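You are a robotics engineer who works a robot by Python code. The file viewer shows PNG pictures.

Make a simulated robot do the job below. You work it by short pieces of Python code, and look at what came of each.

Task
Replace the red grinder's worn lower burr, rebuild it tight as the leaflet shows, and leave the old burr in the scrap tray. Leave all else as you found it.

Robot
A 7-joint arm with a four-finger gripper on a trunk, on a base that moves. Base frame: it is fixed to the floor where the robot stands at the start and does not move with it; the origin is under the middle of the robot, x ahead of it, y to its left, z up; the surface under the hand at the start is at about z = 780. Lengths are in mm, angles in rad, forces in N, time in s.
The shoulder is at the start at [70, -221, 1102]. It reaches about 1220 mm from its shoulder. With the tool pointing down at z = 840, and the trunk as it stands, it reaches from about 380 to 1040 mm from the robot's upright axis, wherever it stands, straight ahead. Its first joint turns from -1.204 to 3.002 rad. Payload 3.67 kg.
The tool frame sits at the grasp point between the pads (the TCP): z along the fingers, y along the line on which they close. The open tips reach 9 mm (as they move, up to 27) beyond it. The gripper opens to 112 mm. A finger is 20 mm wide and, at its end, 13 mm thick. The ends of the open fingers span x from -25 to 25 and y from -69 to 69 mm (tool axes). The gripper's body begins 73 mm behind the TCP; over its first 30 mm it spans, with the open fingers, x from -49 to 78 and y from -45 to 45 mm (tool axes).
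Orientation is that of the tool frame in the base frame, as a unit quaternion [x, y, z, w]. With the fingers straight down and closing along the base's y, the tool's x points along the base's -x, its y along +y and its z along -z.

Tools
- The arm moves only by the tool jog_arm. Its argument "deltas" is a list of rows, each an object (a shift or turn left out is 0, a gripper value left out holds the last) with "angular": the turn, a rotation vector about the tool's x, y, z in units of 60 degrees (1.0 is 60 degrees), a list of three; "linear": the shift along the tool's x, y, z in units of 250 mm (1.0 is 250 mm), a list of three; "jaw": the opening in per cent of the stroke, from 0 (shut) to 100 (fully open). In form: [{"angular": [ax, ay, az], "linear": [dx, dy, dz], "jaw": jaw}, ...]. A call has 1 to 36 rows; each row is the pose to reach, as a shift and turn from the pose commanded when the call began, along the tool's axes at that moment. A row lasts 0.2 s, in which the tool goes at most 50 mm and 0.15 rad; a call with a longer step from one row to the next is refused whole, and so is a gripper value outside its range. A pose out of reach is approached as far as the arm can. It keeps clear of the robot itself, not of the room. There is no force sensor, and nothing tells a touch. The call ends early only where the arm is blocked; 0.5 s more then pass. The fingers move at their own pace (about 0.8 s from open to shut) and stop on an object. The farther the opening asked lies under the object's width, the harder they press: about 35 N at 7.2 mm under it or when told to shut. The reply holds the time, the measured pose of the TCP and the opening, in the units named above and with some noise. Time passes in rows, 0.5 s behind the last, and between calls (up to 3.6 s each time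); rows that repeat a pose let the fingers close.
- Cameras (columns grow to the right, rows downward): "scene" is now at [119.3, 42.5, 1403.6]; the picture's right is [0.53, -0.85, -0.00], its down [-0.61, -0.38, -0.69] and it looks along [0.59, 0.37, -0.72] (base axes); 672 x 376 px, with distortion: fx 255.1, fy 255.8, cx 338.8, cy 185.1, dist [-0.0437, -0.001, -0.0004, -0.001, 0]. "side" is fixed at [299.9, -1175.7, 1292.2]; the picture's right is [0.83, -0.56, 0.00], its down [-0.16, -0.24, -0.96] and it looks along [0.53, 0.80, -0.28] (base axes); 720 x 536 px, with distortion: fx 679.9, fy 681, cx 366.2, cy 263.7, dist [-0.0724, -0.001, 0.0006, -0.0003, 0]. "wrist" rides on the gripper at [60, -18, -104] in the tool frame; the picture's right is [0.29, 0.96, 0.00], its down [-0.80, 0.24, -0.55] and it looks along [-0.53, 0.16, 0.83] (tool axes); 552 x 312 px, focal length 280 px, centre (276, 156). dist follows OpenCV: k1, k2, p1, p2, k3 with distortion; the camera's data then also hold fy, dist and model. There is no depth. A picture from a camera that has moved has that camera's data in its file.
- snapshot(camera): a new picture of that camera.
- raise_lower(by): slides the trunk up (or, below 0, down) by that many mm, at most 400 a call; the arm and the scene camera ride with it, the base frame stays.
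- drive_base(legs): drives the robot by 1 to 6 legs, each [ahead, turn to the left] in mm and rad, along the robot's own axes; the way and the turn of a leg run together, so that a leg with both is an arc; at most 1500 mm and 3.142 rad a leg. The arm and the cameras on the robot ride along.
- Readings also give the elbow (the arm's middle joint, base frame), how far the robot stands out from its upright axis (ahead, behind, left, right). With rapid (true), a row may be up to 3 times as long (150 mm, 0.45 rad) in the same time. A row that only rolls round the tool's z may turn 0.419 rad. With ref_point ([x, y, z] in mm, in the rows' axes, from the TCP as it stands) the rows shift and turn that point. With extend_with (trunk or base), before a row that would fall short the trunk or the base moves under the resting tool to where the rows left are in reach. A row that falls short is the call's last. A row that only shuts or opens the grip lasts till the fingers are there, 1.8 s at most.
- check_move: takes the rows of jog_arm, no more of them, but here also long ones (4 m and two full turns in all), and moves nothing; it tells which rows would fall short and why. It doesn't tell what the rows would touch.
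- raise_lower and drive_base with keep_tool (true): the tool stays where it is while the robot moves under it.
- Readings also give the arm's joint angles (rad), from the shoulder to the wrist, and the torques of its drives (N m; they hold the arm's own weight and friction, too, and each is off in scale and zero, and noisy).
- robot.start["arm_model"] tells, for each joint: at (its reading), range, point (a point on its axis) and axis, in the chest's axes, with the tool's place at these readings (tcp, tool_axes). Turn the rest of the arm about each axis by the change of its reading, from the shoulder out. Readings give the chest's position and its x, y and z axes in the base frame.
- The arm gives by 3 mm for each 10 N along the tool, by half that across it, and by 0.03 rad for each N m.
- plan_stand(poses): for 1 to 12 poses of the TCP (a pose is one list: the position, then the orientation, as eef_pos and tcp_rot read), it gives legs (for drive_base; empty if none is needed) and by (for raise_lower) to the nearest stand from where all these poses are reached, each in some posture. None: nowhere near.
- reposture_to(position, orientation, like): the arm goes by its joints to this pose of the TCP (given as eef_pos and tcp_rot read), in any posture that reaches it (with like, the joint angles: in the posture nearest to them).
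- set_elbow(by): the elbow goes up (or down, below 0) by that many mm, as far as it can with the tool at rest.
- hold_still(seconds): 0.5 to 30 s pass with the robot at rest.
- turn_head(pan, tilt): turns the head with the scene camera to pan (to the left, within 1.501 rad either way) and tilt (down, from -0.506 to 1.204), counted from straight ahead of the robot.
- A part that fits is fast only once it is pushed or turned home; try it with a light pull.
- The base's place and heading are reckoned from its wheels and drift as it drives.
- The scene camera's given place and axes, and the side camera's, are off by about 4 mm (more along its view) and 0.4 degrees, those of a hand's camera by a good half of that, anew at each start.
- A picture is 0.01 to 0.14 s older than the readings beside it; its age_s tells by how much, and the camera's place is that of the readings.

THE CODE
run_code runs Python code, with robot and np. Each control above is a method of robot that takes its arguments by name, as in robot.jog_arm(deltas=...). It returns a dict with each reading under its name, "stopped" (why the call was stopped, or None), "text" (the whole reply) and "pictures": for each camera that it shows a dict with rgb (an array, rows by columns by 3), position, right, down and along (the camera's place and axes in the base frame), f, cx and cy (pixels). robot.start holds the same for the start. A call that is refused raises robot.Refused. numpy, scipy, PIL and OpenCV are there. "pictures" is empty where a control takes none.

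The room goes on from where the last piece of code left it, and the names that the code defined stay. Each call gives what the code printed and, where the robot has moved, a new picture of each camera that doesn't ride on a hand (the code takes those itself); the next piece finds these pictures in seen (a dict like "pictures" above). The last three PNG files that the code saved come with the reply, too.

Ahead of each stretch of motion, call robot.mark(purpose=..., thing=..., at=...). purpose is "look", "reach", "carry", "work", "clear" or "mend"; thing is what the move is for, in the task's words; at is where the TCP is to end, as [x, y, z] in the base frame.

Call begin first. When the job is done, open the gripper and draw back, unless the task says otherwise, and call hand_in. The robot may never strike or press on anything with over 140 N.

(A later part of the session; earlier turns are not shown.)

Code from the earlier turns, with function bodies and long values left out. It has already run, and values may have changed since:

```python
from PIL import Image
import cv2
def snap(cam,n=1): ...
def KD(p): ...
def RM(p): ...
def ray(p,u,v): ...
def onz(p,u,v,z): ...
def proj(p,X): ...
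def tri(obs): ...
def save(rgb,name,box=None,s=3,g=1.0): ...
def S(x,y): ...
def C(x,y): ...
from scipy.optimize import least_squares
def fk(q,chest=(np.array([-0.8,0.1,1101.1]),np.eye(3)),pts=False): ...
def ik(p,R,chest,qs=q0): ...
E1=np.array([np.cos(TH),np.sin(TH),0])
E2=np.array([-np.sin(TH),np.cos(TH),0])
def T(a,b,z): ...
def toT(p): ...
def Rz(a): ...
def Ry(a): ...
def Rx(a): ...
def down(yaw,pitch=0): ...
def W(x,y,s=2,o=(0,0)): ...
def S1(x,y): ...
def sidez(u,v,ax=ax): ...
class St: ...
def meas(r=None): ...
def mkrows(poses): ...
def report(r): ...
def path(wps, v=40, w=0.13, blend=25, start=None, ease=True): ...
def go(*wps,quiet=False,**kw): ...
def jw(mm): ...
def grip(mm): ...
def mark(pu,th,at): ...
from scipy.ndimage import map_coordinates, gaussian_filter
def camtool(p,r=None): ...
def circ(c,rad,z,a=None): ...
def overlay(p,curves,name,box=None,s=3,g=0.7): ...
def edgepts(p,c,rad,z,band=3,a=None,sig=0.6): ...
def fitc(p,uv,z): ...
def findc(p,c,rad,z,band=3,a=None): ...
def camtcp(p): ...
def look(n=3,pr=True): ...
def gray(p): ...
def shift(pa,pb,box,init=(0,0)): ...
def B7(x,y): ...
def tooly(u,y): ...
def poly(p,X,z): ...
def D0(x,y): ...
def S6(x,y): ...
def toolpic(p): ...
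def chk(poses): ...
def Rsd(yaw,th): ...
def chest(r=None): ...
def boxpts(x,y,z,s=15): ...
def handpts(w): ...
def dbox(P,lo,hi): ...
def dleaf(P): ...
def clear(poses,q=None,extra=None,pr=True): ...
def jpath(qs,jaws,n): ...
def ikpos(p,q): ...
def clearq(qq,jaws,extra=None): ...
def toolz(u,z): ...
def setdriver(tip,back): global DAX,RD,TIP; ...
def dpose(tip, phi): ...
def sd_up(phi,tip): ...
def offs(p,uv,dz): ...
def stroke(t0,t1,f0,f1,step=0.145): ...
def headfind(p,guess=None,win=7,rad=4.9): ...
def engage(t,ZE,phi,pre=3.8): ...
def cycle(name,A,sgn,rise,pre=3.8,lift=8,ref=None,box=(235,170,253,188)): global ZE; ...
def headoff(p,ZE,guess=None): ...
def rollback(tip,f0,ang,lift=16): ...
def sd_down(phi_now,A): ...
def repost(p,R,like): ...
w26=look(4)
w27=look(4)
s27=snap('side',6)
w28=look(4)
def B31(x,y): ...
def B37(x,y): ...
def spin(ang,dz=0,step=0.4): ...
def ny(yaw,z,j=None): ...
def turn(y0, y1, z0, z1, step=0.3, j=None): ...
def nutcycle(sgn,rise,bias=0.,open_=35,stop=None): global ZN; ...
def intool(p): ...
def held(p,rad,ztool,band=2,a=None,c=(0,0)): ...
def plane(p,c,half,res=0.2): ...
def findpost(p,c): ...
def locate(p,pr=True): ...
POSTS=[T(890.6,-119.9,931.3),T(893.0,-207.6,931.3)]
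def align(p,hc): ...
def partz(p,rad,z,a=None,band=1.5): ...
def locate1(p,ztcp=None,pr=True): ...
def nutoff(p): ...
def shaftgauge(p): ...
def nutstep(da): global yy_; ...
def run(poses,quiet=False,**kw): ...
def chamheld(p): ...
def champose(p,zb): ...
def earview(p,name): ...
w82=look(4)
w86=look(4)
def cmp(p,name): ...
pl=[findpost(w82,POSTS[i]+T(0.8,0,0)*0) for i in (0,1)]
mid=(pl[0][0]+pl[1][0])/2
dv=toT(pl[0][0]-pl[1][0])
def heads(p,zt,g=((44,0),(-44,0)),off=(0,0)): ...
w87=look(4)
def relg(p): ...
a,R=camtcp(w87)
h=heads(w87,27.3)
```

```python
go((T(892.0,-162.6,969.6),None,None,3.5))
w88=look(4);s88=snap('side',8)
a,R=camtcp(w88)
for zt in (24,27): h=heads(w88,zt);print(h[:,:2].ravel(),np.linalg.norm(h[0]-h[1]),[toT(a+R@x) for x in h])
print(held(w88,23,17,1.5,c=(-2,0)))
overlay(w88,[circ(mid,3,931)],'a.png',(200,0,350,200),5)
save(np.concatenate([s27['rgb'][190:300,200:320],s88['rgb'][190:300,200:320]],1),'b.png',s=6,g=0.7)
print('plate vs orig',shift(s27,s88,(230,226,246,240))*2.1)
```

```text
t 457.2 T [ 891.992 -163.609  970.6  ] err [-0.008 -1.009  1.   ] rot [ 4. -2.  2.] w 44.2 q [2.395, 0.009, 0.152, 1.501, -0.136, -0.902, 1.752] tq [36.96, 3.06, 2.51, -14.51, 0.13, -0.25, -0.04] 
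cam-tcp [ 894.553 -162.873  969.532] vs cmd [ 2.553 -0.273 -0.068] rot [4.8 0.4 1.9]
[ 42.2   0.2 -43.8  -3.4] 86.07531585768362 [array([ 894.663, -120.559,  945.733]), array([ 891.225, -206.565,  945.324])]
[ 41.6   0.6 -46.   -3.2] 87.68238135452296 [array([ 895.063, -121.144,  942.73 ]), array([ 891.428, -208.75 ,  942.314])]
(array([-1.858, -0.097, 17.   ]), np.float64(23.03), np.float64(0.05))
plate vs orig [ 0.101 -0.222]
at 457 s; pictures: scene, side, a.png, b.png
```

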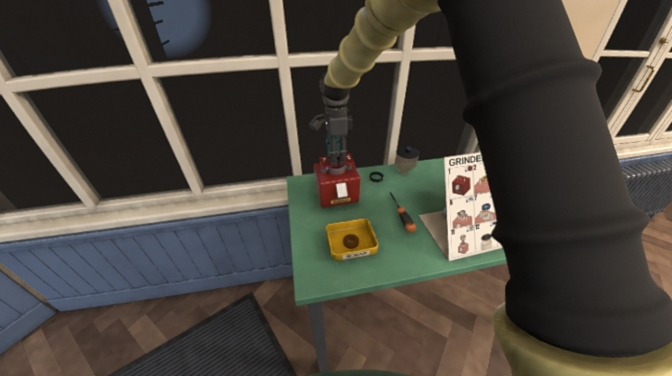

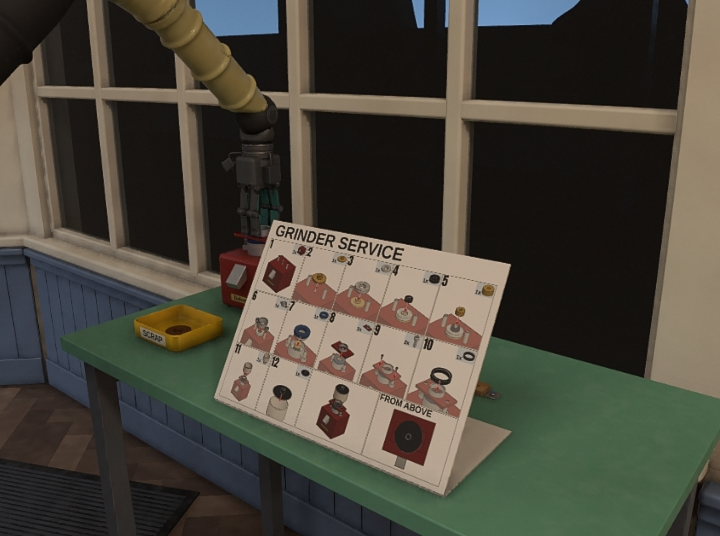

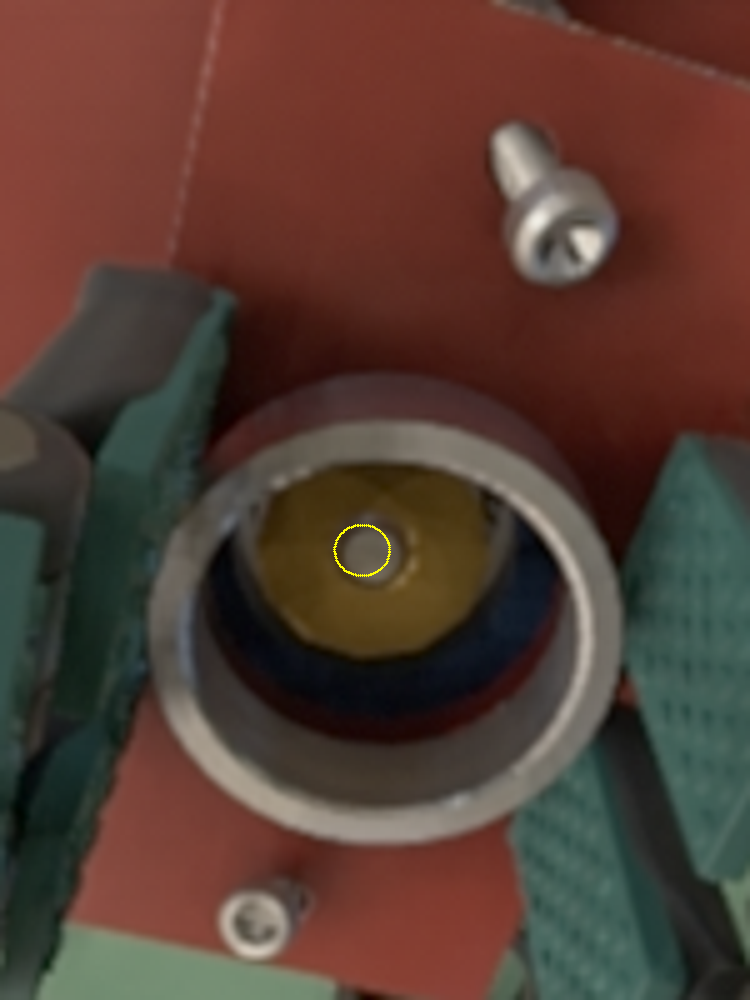

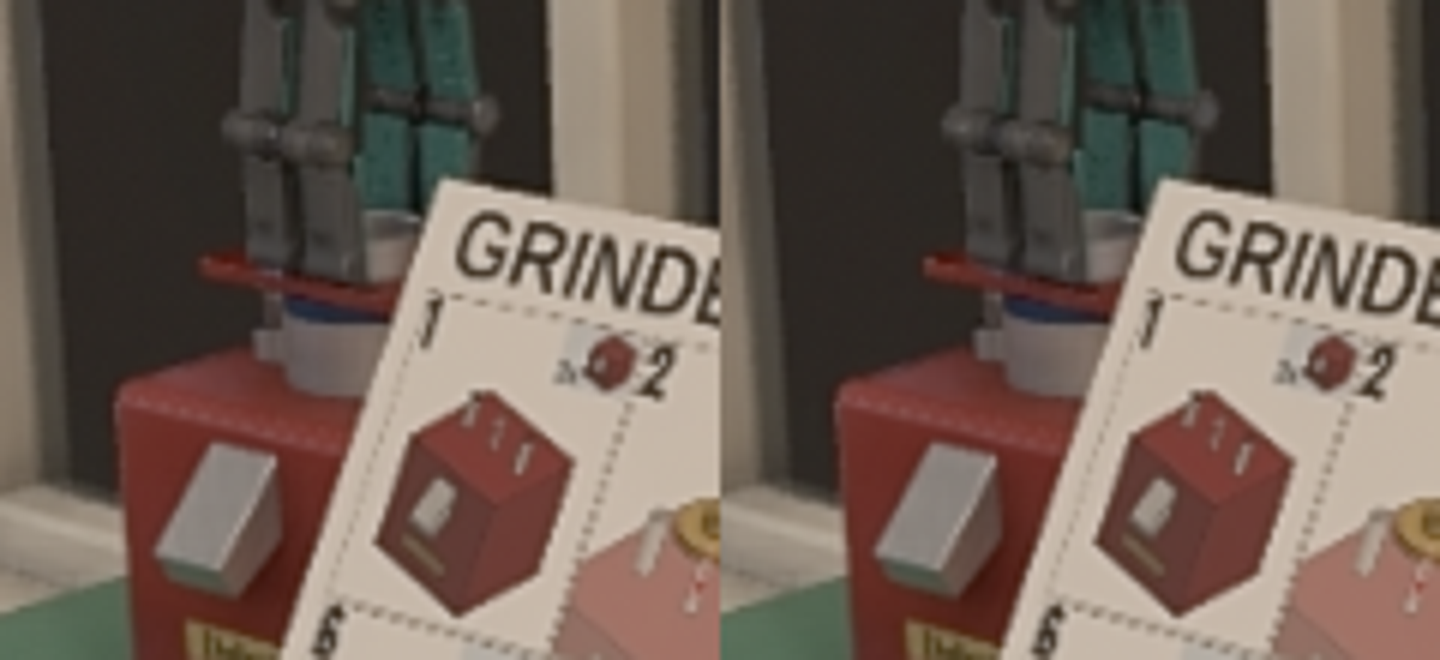

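```python
def rect(p,c,half,res=0.1,g=0.6):
    im,gg=plane(p,c,half,res);im=np.clip(255*(np.clip(im,0,255)/255)**g,0,255).astype(np.uint8)[::-1,::-1].copy()
    return im   # up=+e1, left=+e2
rows=[]
for nm in ['w25','w26','w27','w88']:
    p=globals()[nm];a,R=camtcp(p);print(nm,toT(a))
    r_=[]
    for c,z in ((pl[0][0],936),(mid,931),(pl[1][0],936)):
        im=rect(p,np.r_[c[:2],z],14,0.08);n=im.shape[0]//2
        cv2.circle(im,(n,n),int(2.7/0.08),(0,255,255),1);r_.append(im)
    rows.append(np.concatenate(r_,1))
Image.fromarray(np.concatenate(rows,0)).save('a.png')
save(np.concatenate([w26['rgb'][0:200,200:350],w27['rgb'][0:200,200:350],w88['rgb'][0:200,200:350]],1),'b.png',s=4,g=0.7)
for nm in ['w25','w26','w27','w28','w86','w87','w88']:
    p=globals()[nm];a,R=camtcp(p);z=951 if nm in('w25','w26','w27','w88') else a[2]-17.3
    print(nm,[ (lambda r:(toT(r[0]),round(r[1],2),round(r[2],2)))(findc(p,T(893.3,-164.5,0),rad,z,2)) for rad in (23.1,)])
```

```text
w25 [ 893.968 -163.351 1049.605]
w26 [ 893.399 -163.082  968.279]
w27 [ 893.904 -163.221  968.049]
w88 [ 894.553 -162.873  969.532]
w25 [(array([ 892.385, -164.098,  951.   ]), np.float64(23.4), np.float64(0.09))]
w26 [(array([ 891.854, -163.997,  951.   ]), np.float64(23.23), np.float64(0.06))]
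w27 [(array([ 893.842, -164.275,  951.   ]), np.float64(23.16), np.float64(0.05))]
w28 [(array([ 894.866, -165.374,  959.027]), np.float64(23.21), np.float64(0.06))]
w86 [(array([ 893.535, -166.007,  971.567]), np.float64(23.05), np.float64(0.06))]
w87 [(array([ 892.875, -166.085,  960.599]), np.float64(23.05), np.float64(0.08))]
w88 [(array([ 894.691, -165.409,  951.   ]), np.float64(23.3), np.float64(0.05))]
at 457 s; pictures: a.png, b.png
```

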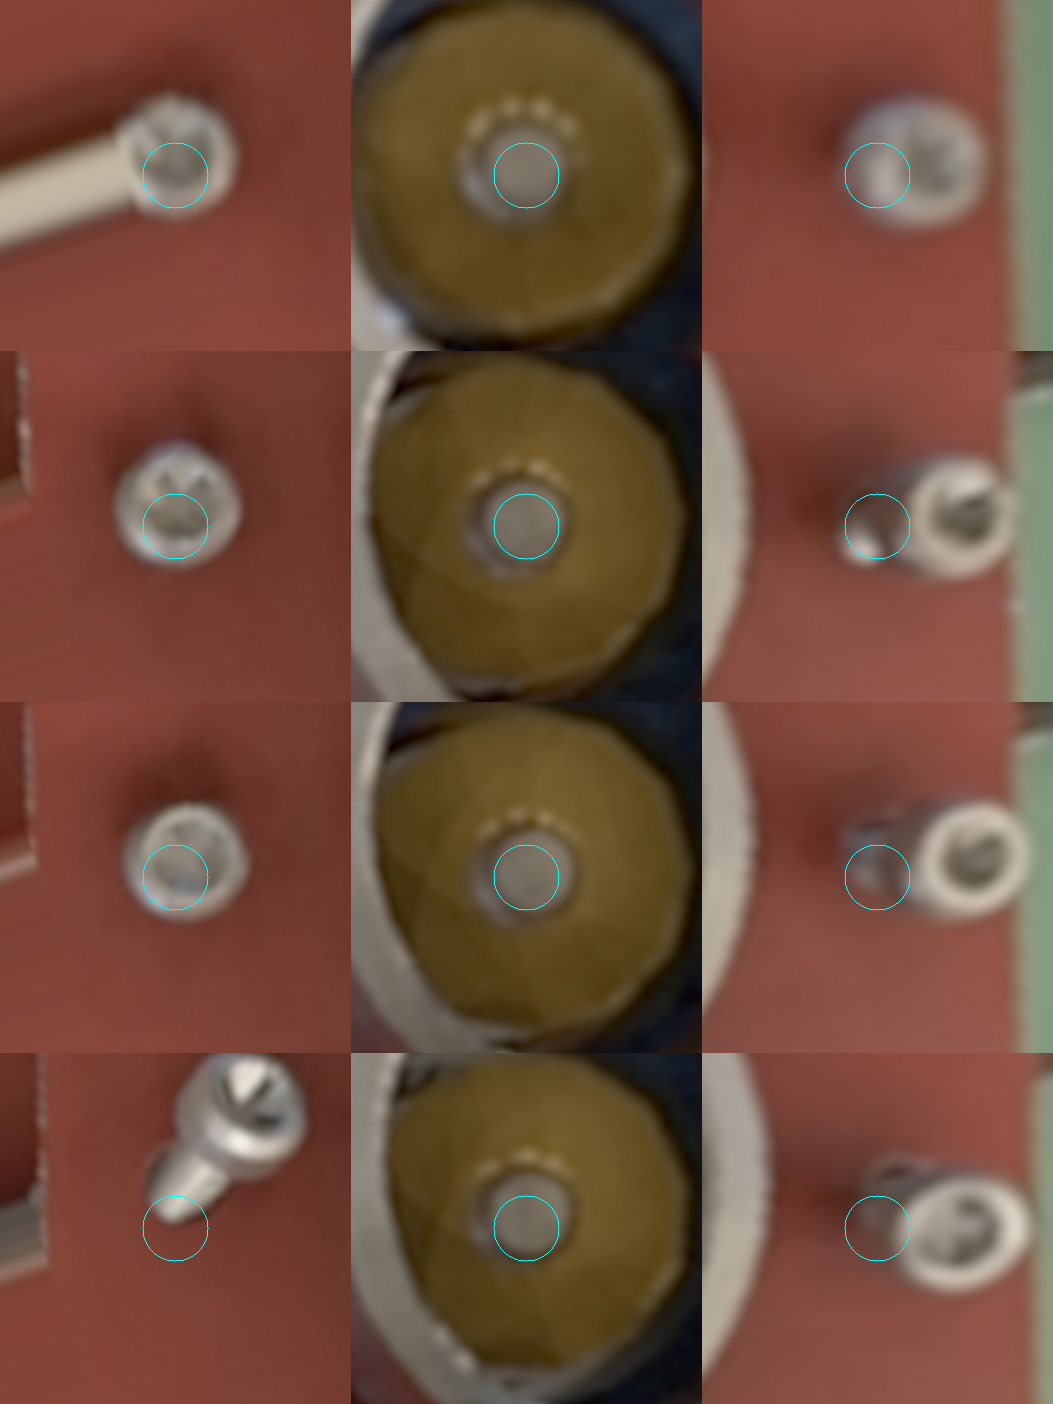

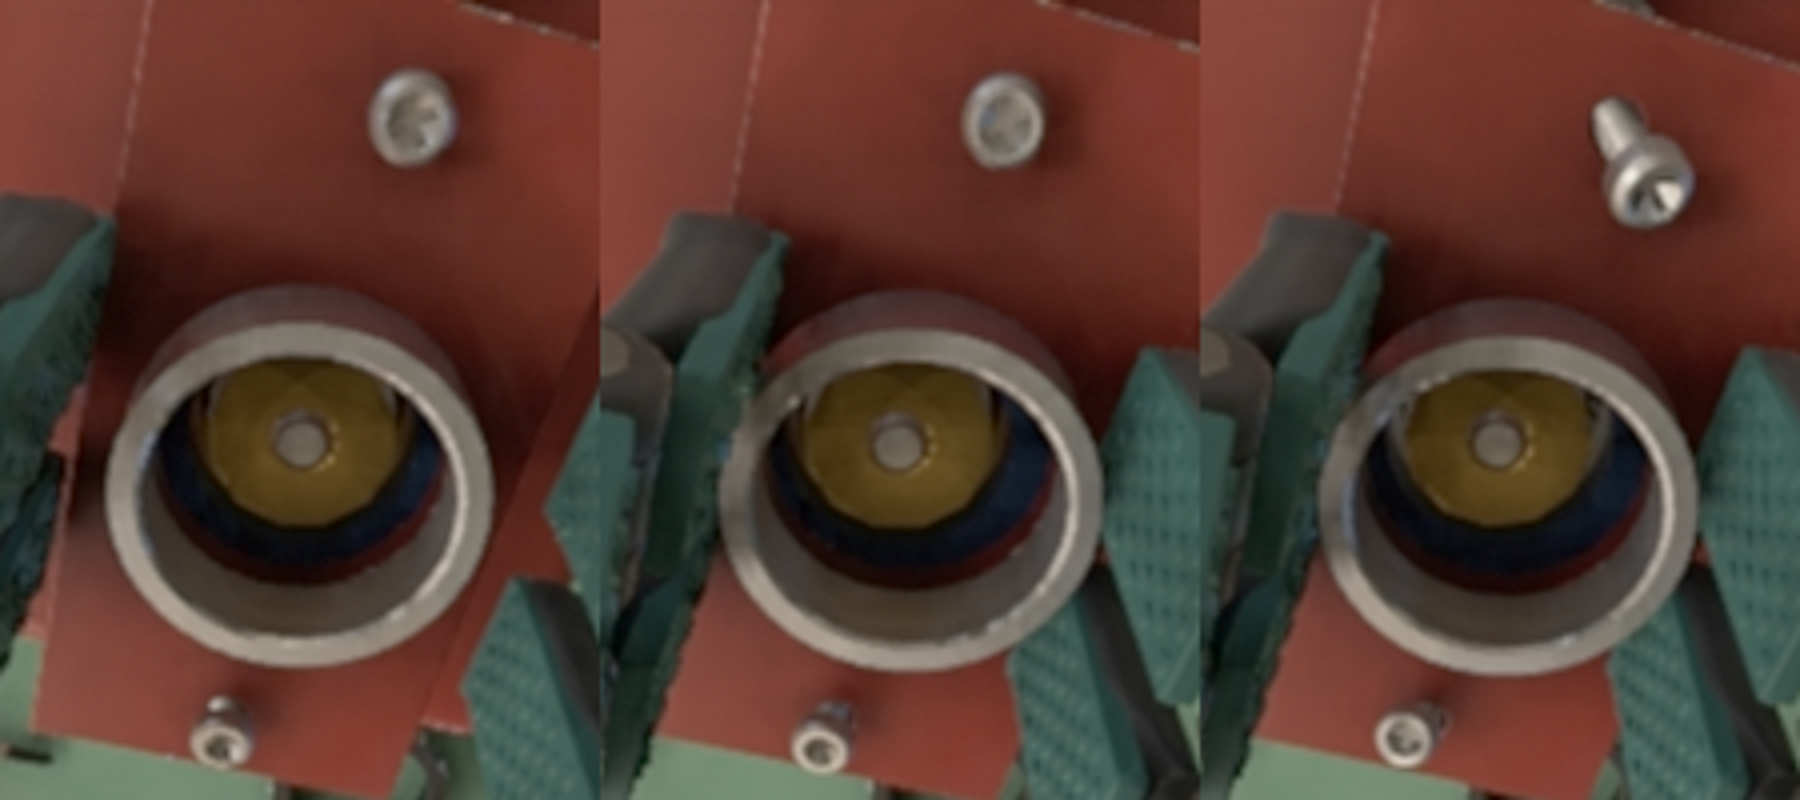

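```python
def shaftc(p,z=931):
    c,rad,e=findc(p,np.r_[mid[:2],0],3.0,z,1.2);return c,rad,e
def plateoff(p,z=951,pr=True):
    s,rs,es=shaftc(p)
    c,rad,e=findc(p,T(893,-164.5,0),23.1,z,3);c,rad,e=findc(p,c,23.1,z,1.5)
    z2=z+(rad/23.16-1)*121
    c,rad,e=findc(p,c,23.16,z2,1.5)
    if pr: print('shaft',toT(s),round(rs,2),round(es,2),'neck',toT(c),round(rad,2),'off',toT(c-s)[:2])
    return c-s
for nm in ['w26','w27','w88']: plateoff(globals()[nm])
mark('mend','top plate',T(889.8,-161.5,970.2))
go((T(889.8,-161.5,970.2),None,None,1.5))
w89=look(4);plateoff(w89)
save(np.concatenate([w26['rgb'][0:200,200:350],w88['rgb'][0:200,200:350],w89['rgb'][0:200,200:350]],1),'b.png',s=4,g=0.7)
```

```text
shaft [ 892.17  -164.257  931.   ] 3.02 0.07 neck [ 891.796 -163.815  951.351] 23.16 off [-0.374  0.442]
shaft [ 892.275 -164.951  931.   ] 3.04 0.05 neck [ 893.836 -164.274  951.014] 23.16 off [1.56  0.677]
shaft [ 892.992 -164.645  931.   ] 3.05 0.04 neck [ 894.583 -165.051  951.706] 23.16 off [ 1.591 -0.407]
t 458.1 T [ 889.987 -162.654  971.1  ] err [ 0.187 -1.154  0.9  ] rot [ 1. -2.  2.] w 44.2 q [2.4, 0.007, 0.152, 1.51, -0.136, -0.899, 1.754] tq [37.0, 2.16, 2.44, -14.74, 0.4, -0.2, -0.08] 
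cam-tcp [ 891.84  -161.526  969.881] vs cmd [ 2.04  -0.026 -0.319] rot [1.8 0.7 0.2]
shaft [ 892.94  -164.486  931.   ] 3.09 0.06 neck [ 891.886 -163.837  951.975] 23.16 off [-1.054  0.65 ]
at 458 s; pictures: scene, side, b.png
```

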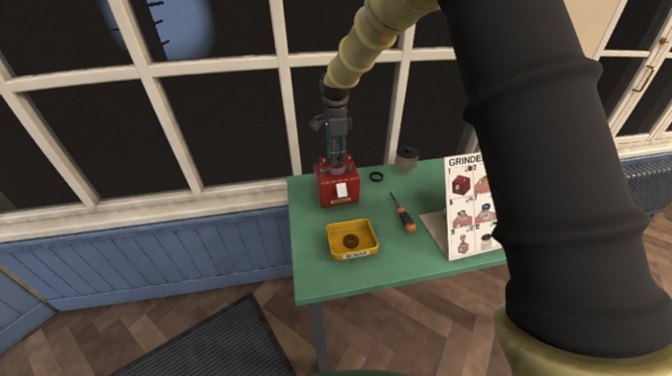

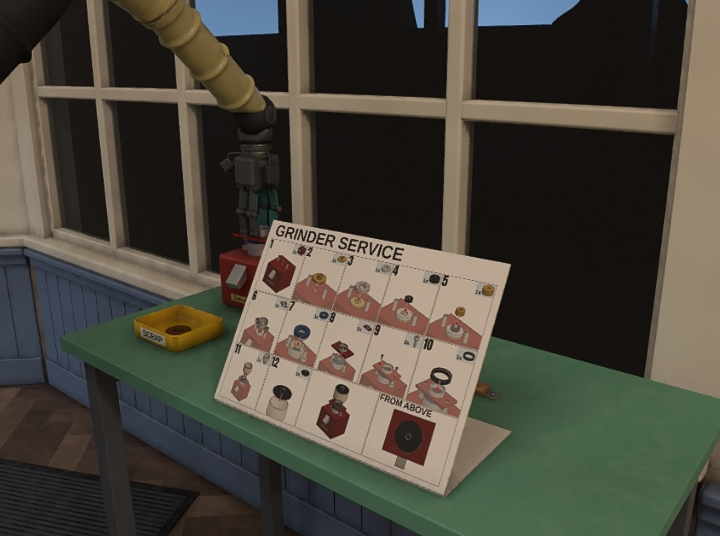

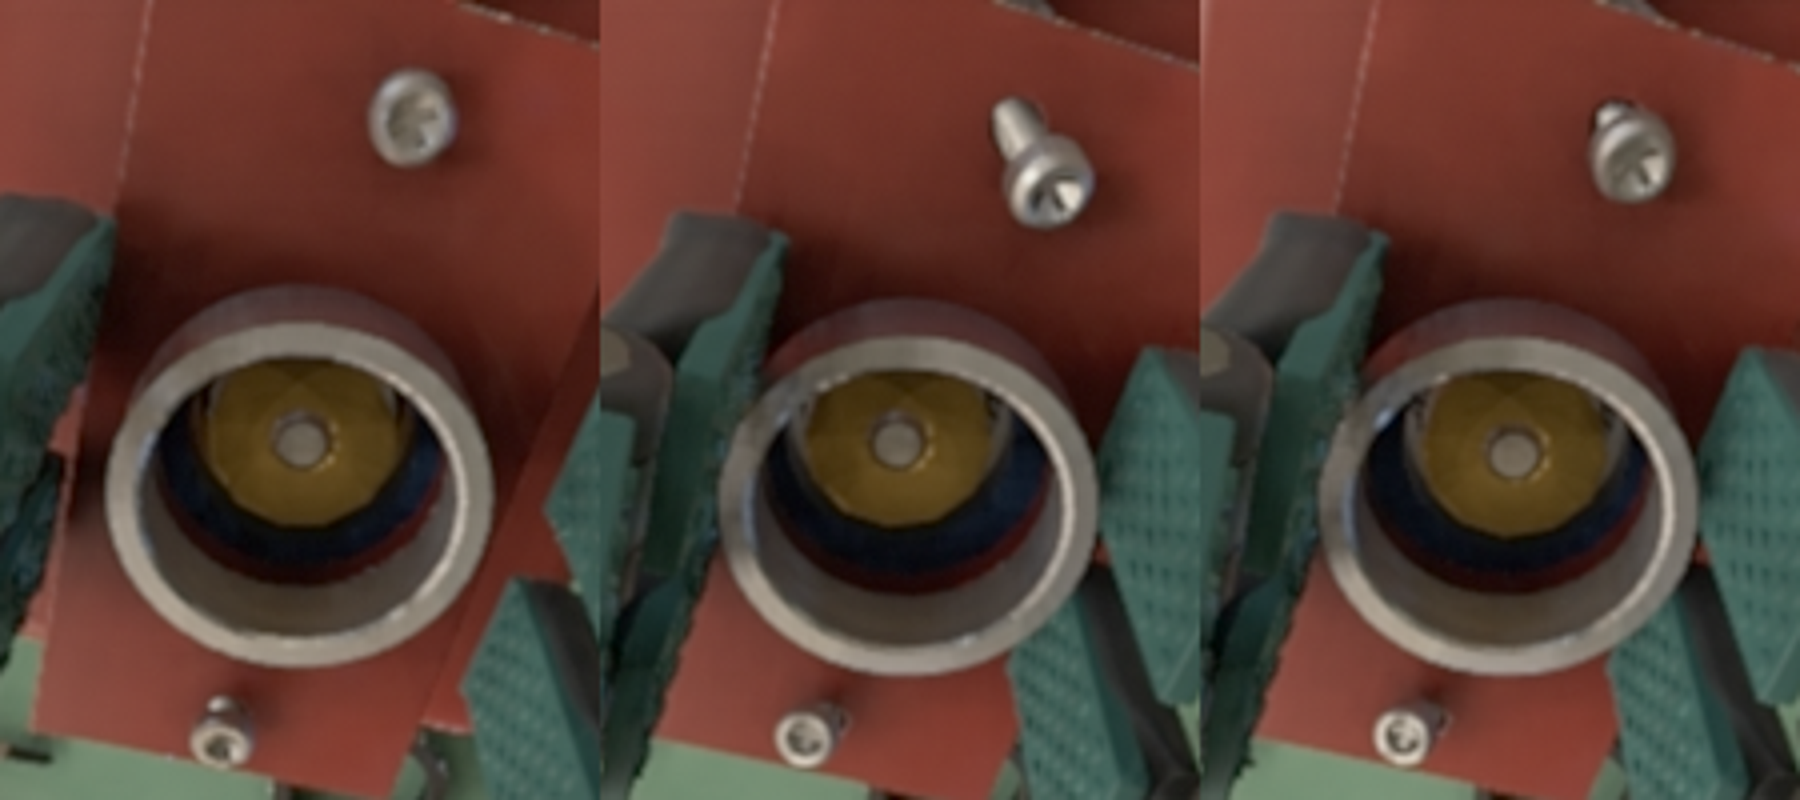

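```python
w89b=look(12)
def pview(names,fn='a.png',zz=936):
    rows=[]
    for nm in names:
        p=globals()[nm];s,_,_=shaftc(p);d=s-np.r_[mid[:2],931];d[2]=0
        r_=[]
        for c,z in ((pl[0][0],zz),(pl[1][0],zz)):
            im=rect(p,np.r_[c[:2],z]+d,14,0.06);n=im.shape[0]//2
            cv2.circle(im,(n,n),int(2.7/0.06),(0,255,255),1);r_.append(im)
        rows.append(np.concatenate(r_,0))
    Image.fromarray(np.concatenate(rows,1)).save(fn)
pview(['w26','w88','w89b'])
# screws standing on the table
rows=[]
for nm in ['w30','w83','w84','w29']:
    p=globals()[nm];a,R=camtcp(p)
    zn=799.1 if nm!='w29' else a[2]-17
    c,rad,e=findc(p,np.r_[a[:2],0]+R@np.array([-1.1,0,0]) if nm!='w83' else T(858.9,-303,0),23.1,zn,2)
    ux=R[:,0]*np.cos(-0.027)+R[:,1]*np.sin(-0.027)
    r_=[]
    for sg in (1,-1):
        im=rect(p,np.r_[(c+sg*43.8*ux)[:2],zn-15],14,0.08);n=im.shape[0]//2;cv2.circle(im,(n,n),int(2.7/0.08),(0,255,255),1);r_.append(im)
    rows.append(np.concatenate(r_,0))
Image.fromarray(np.concatenate(rows,1)).save('b.png')
```

```text
cam-tcp [ 891.841 -161.525  969.88 ] vs cmd [ 2.041 -0.025 -0.32 ] rot [1.8 0.7 0.2]
at 458 s; pictures: a.png, b.png
```

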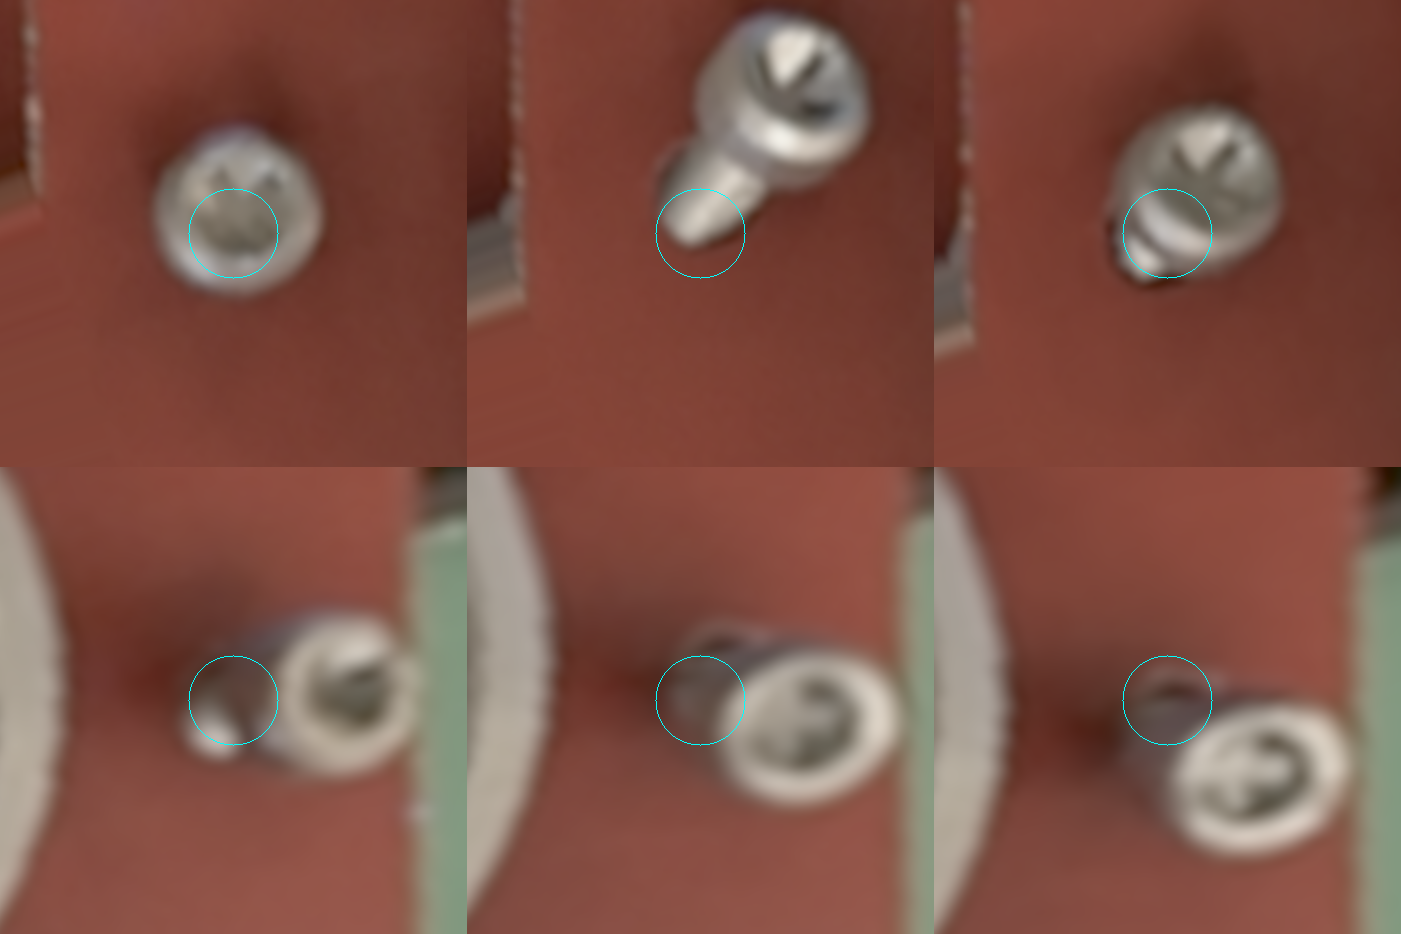

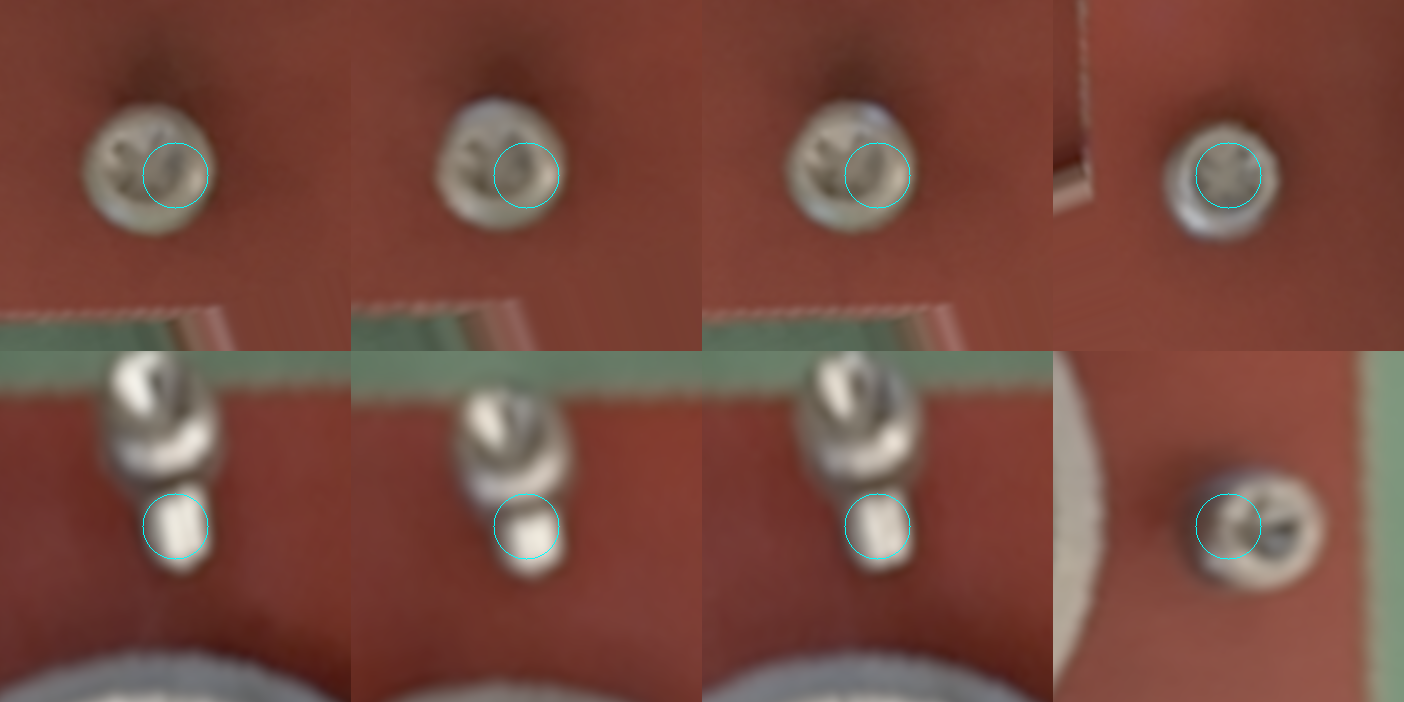

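```python
ims=[]
for nm in ['w26','w89b']:
    p=globals()[nm];s,_,_=shaftc(p)
    im=rect(p,np.r_[s[:2],936],66,0.16)
    n=im.shape[0]//2
    for k in (0,1):
        d=toT(pl[k][0]-mid);cv2.circle(im,(int(n-d[1]/0.16),int(n-d[0]/0.16)),int(2.7/0.16),(0,255,255),1)
    ims.append(im[150:-150])
Image.fromarray(np.concatenate(ims,0)).save('a.png')
def edgeline(p,z,e1r,e2r,axis):
    s,_,_=shaftc(p);out=[]
    us=np.arange(*e2r,1.0) if axis==0 else np.arange(*e1r,1.0);vs=np.arange(*(e1r if axis==0 else e2r),0.1)
    for u in us:
        X=np.array([np.r_[s[:2],z]+(v*E1+u*E2 if axis==0 else u*E1+v*E2) for v in vs]);uv=proj(p,X)
        f=map_coordinates(p['rgb'][...,1],[uv[:,1],uv[:,0]],order=3,mode='nearest');g_=np.abs(np.gradient(gaussian_filter(f,4)));out.append((u,vs[g_.argmax()]))
    out=np.array(out);r=least_squares(lambda x:x[0]*out[:,0]+x[1]-out[:,1],[0,out[:,1].mean()],loss='soft_l1',f_scale=0.1);return r.x,np.median(abs(r.fun))
for nm in ['w26','w27','w88','w89b']:
    p=globals()[nm]
    print(nm,'far short edge',edgeline(p,936,(-22,22),(-59,-50),1),'near short',edgeline(p,936,(0,22),(52,60),1))
```

```text
w26 far short edge (array([  0.022, -54.606]), np.float64(0.16522528502427747)) near short (array([ 0.033, 55.907]), np.float64(0.027949166659272606))
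w27 far short edge (array([  0.012, -54.362]), np.float64(0.19090458019009304)) near short (array([ 0.032, 56.143]), np.float64(0.03663414882085547))
w88 far short edge (array([  0.001, -56.123]), np.float64(0.215063485887093)) near short (array([ 0.013, 55.025]), np.float64(0.03931115154693643))
w89b far short edge (array([  0.001, -55.206]), np.float64(0.1996864617616083)) near short (array([ 0.017, 56.016]), np.float64(0.07410910754501998))
at 458 s; pictures: a.png
```

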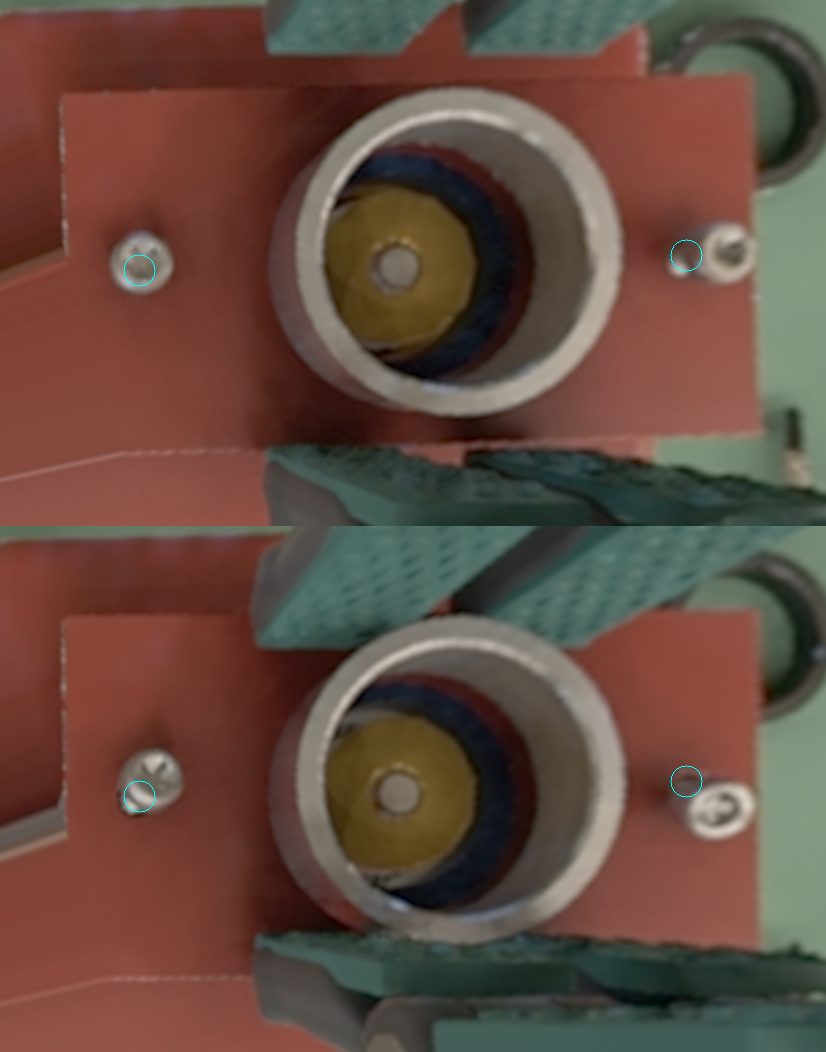

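```python
YP=down(-np.pi/2+0.022)
mark('mend','top plate',T(890.6,-160.8,970.2))
go((T(890.6,-160.8,970.2),YP,None,1.0))
w90=look(8);plateoff(w90)
print('far short edge',edgeline(w90,936,(-22,22),(-59,-50),1),'near short',edgeline(w90,936,(0,22),(52,60),1))
pview(['w26','w89b','w90'])
```

```text
t 458.9 T [ 890.36  -162.143  969.7  ] err [-0.24  -1.343 -0.5  ] rot [ 1. -2. -3.] w 44.2 q [2.398, 0.009, 0.155, 1.508, -0.14, -0.899, 1.74] tq [37.12, 2.19, 3.25, -15.82, 0.18, -0.04, -0.03] 
cam-tcp [ 891.913 -161.282  969.917] vs cmd [ 1.313 -0.482 -0.283] rot [ 3.3 -0.5 -3.8]
shaft [ 892.305 -164.75   931.   ] 3.07 0.06 neck [ 892.03  -163.596  951.945] 23.16 off [-0.275  1.154]
far short edge (array([  0.021, -54.545]), np.float64(0.13658186663873195)) near short (array([ 0.038, 56.605]), np.float64(0.05797569874732744))
at 459 s; pictures: scene, side, a.png
```

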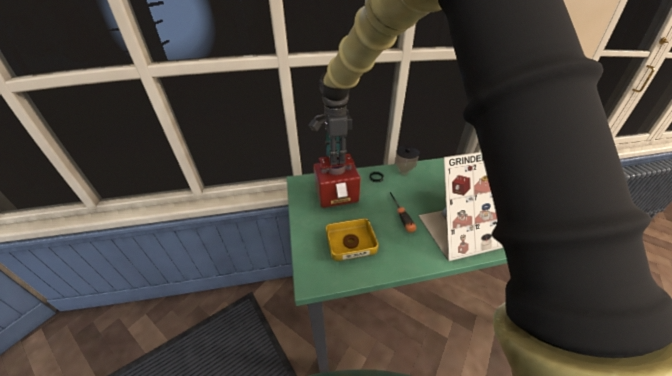

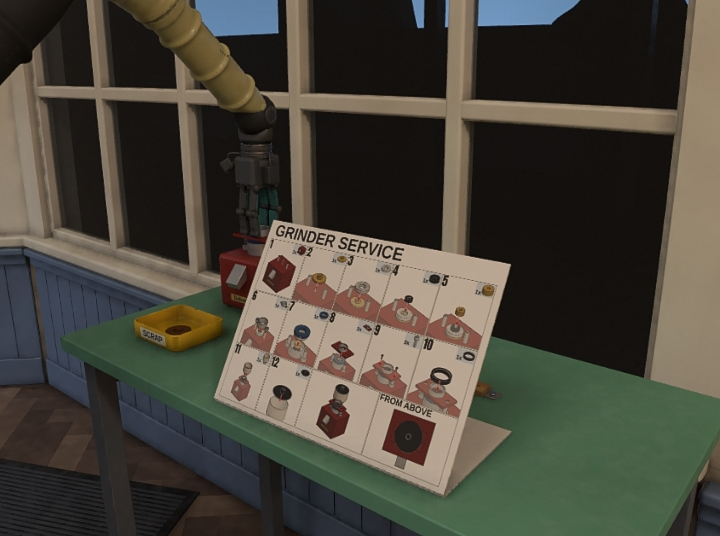

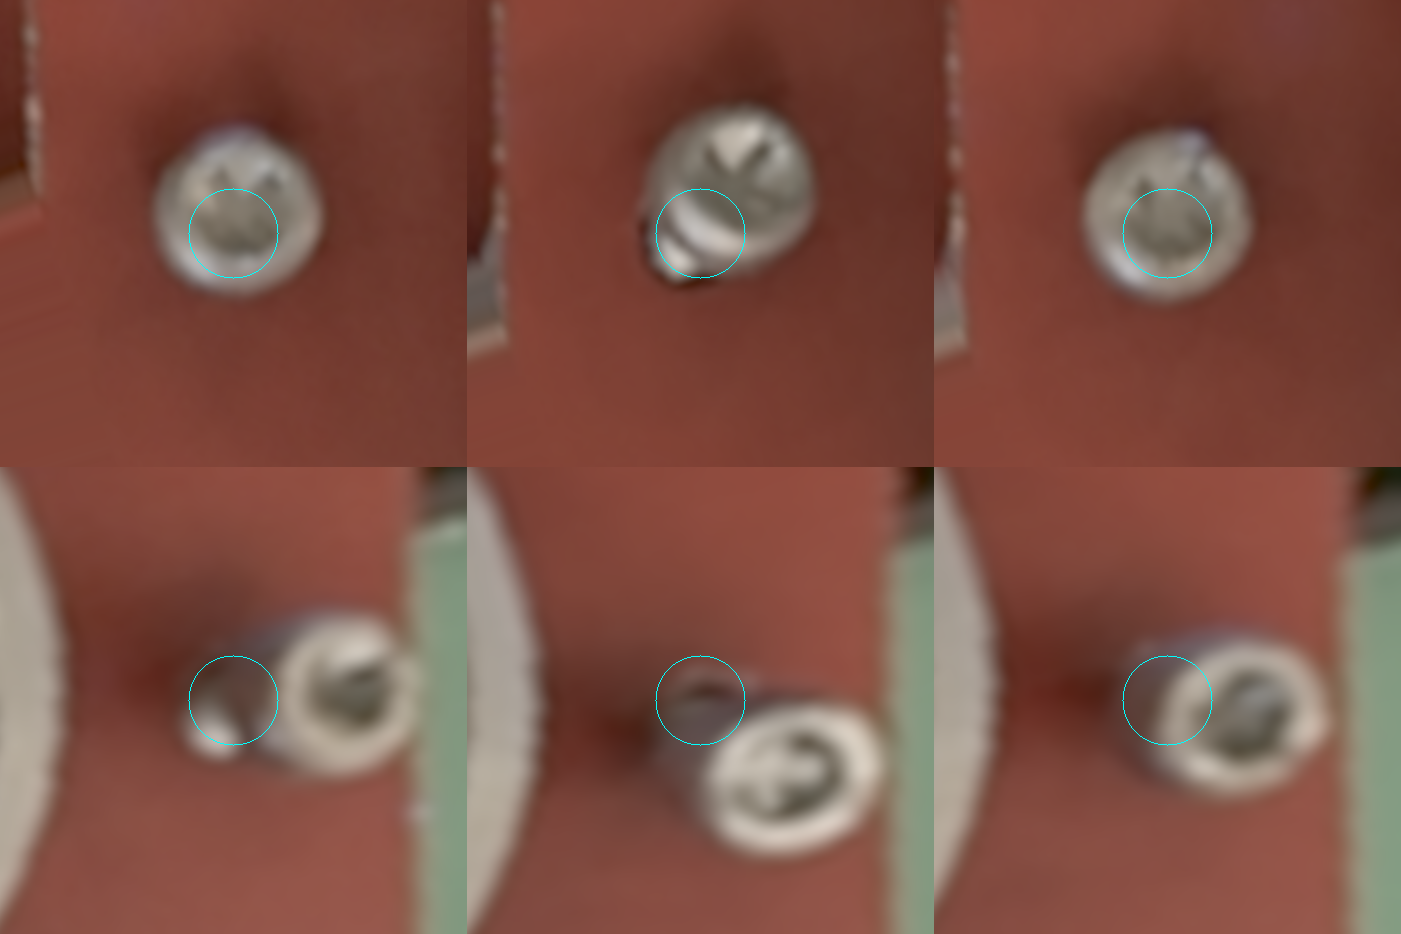

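```python
YP=down(-np.pi/2+0.028)
go((T(890.9,-161.9,970.2),YP,None,1.0))
w91=look(8);plateoff(w91)
print('far short edge',edgeline(w91,936,(-22,22),(-59,-50),1),'near short',edgeline(w91,936,(0,22),(52,60),1))
pview(['w26','w90','w91'])
```

```text
t 459.7 T [ 890.551 -162.204  969.7  ] err [-0.349 -0.304 -0.5  ] rot [ 5. -4. -2.] w 44.2 q [2.398, 0.01, 0.157, 1.508, -0.143, -0.899, 1.733] tq [37.77, 1.88, 2.76, -15.65, 0.23, -0.07, -0.04] 
cam-tcp [ 893.206 -161.535  968.553] vs cmd [ 2.306  0.365 -1.647] rot [ 1.6 -2.3 -0.1]
shaft [ 893.284 -164.38   931.   ] 3.06 0.04 neck [ 893.374 -163.869  950.636] 23.16 off [0.089 0.511]
far short edge (array([  0.035, -54.115]), np.float64(0.10260682498594775)) near short (array([ 0.045, 56.021]), np.float64(0.060449362943010954))
at 460 s; pictures: scene, side, a.png
```

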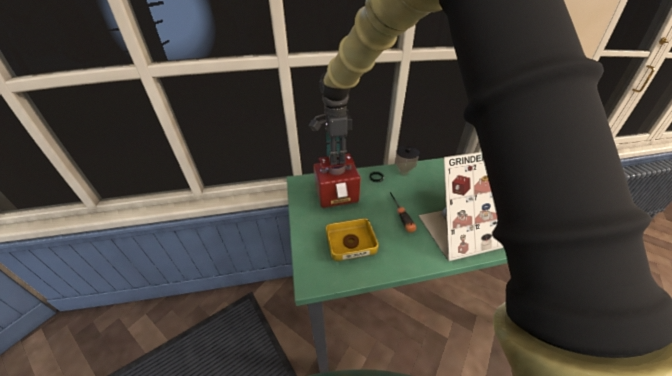

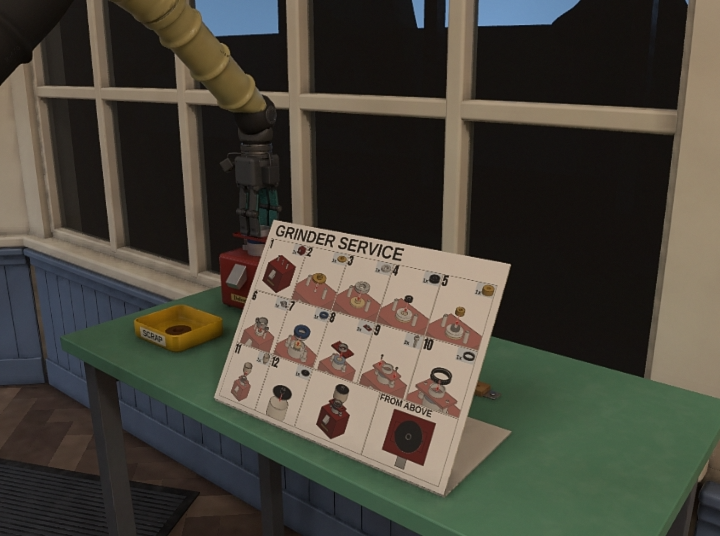

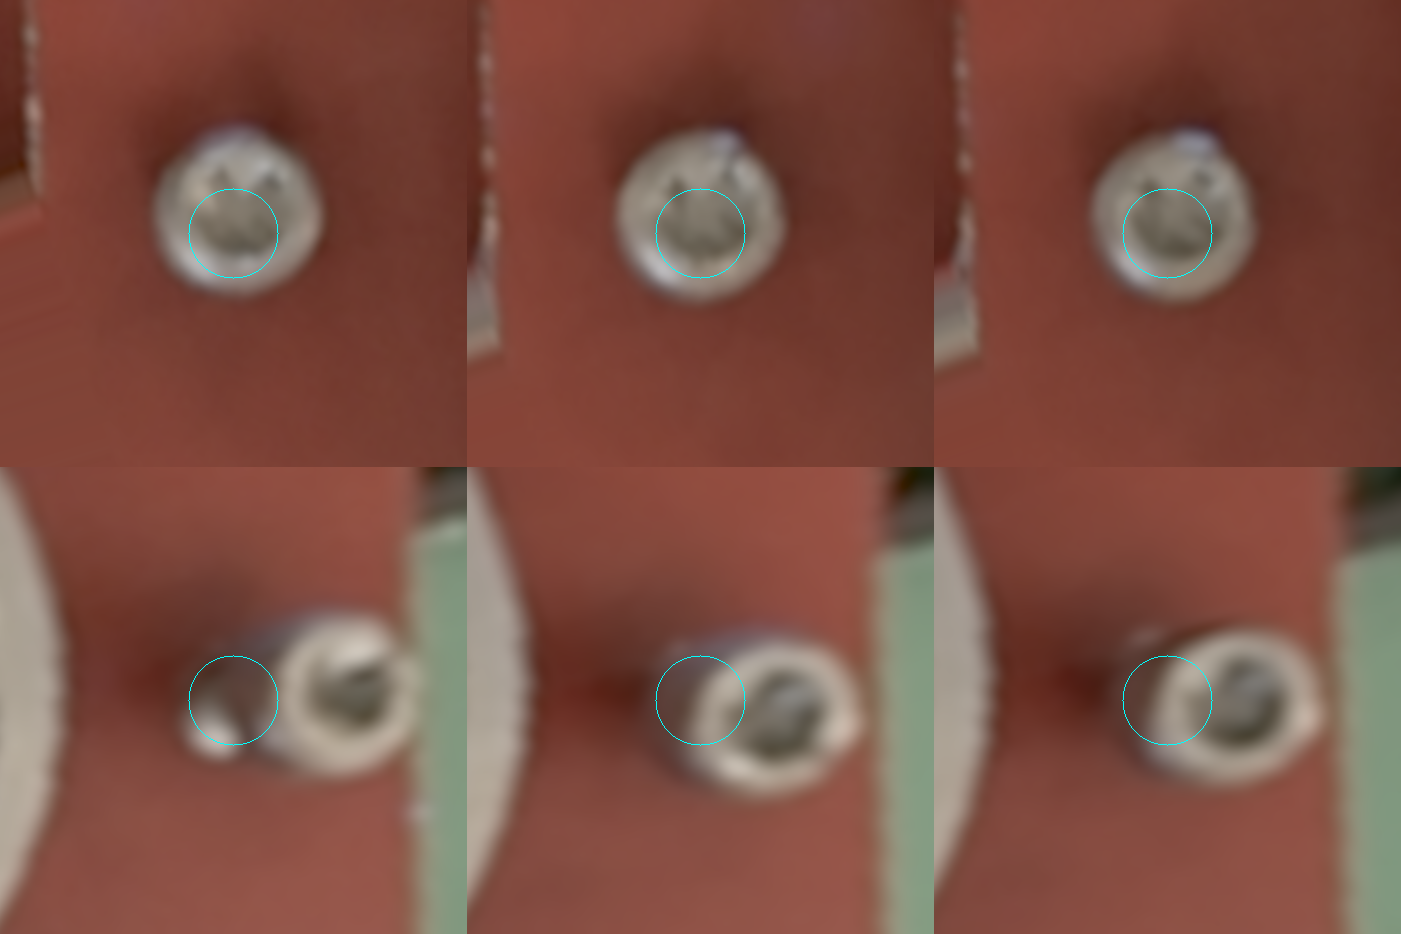

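```python
YP=down(-np.pi/2+0.024)
go((T(890.7,-163.6,970.2),YP,None,1.0))
w92=look(8);plateoff(w92)
print('far short edge',edgeline(w92,936,(-22,22),(-59,-50),1),'near short',edgeline(w92,936,(0,22),(52,60),1))
pview(['w26','w91','w92'])
```

```text
t 460.5 T [ 891.386 -163.206  968.9  ] err [ 0.686  0.394 -1.3  ] rot [ 4. -5.  5.] w 44.2 q [2.398, 0.012, 0.155, 1.508, -0.143, -0.899, 1.731] tq [36.91, 3.23, 1.5, -15.53, 0.0, -0.13, -0.08] 
cam-tcp [ 892.525 -162.048  969.121] vs cmd [ 1.825  1.552 -1.079] rot [ 3.7 -1.8  4.3]
shaft [ 892.685 -163.762  931.   ] 3.04 0.05 neck [ 892.7   -164.351  951.14 ] 23.16 off [ 0.015 -0.588]
far short edge (array([  0.033, -55.612]), np.float64(0.13881510131925978)) near short (array([ 0.044, 54.941]), np.float64(0.0668550615288126))
at 461 s; pictures: scene, side, a.png
```

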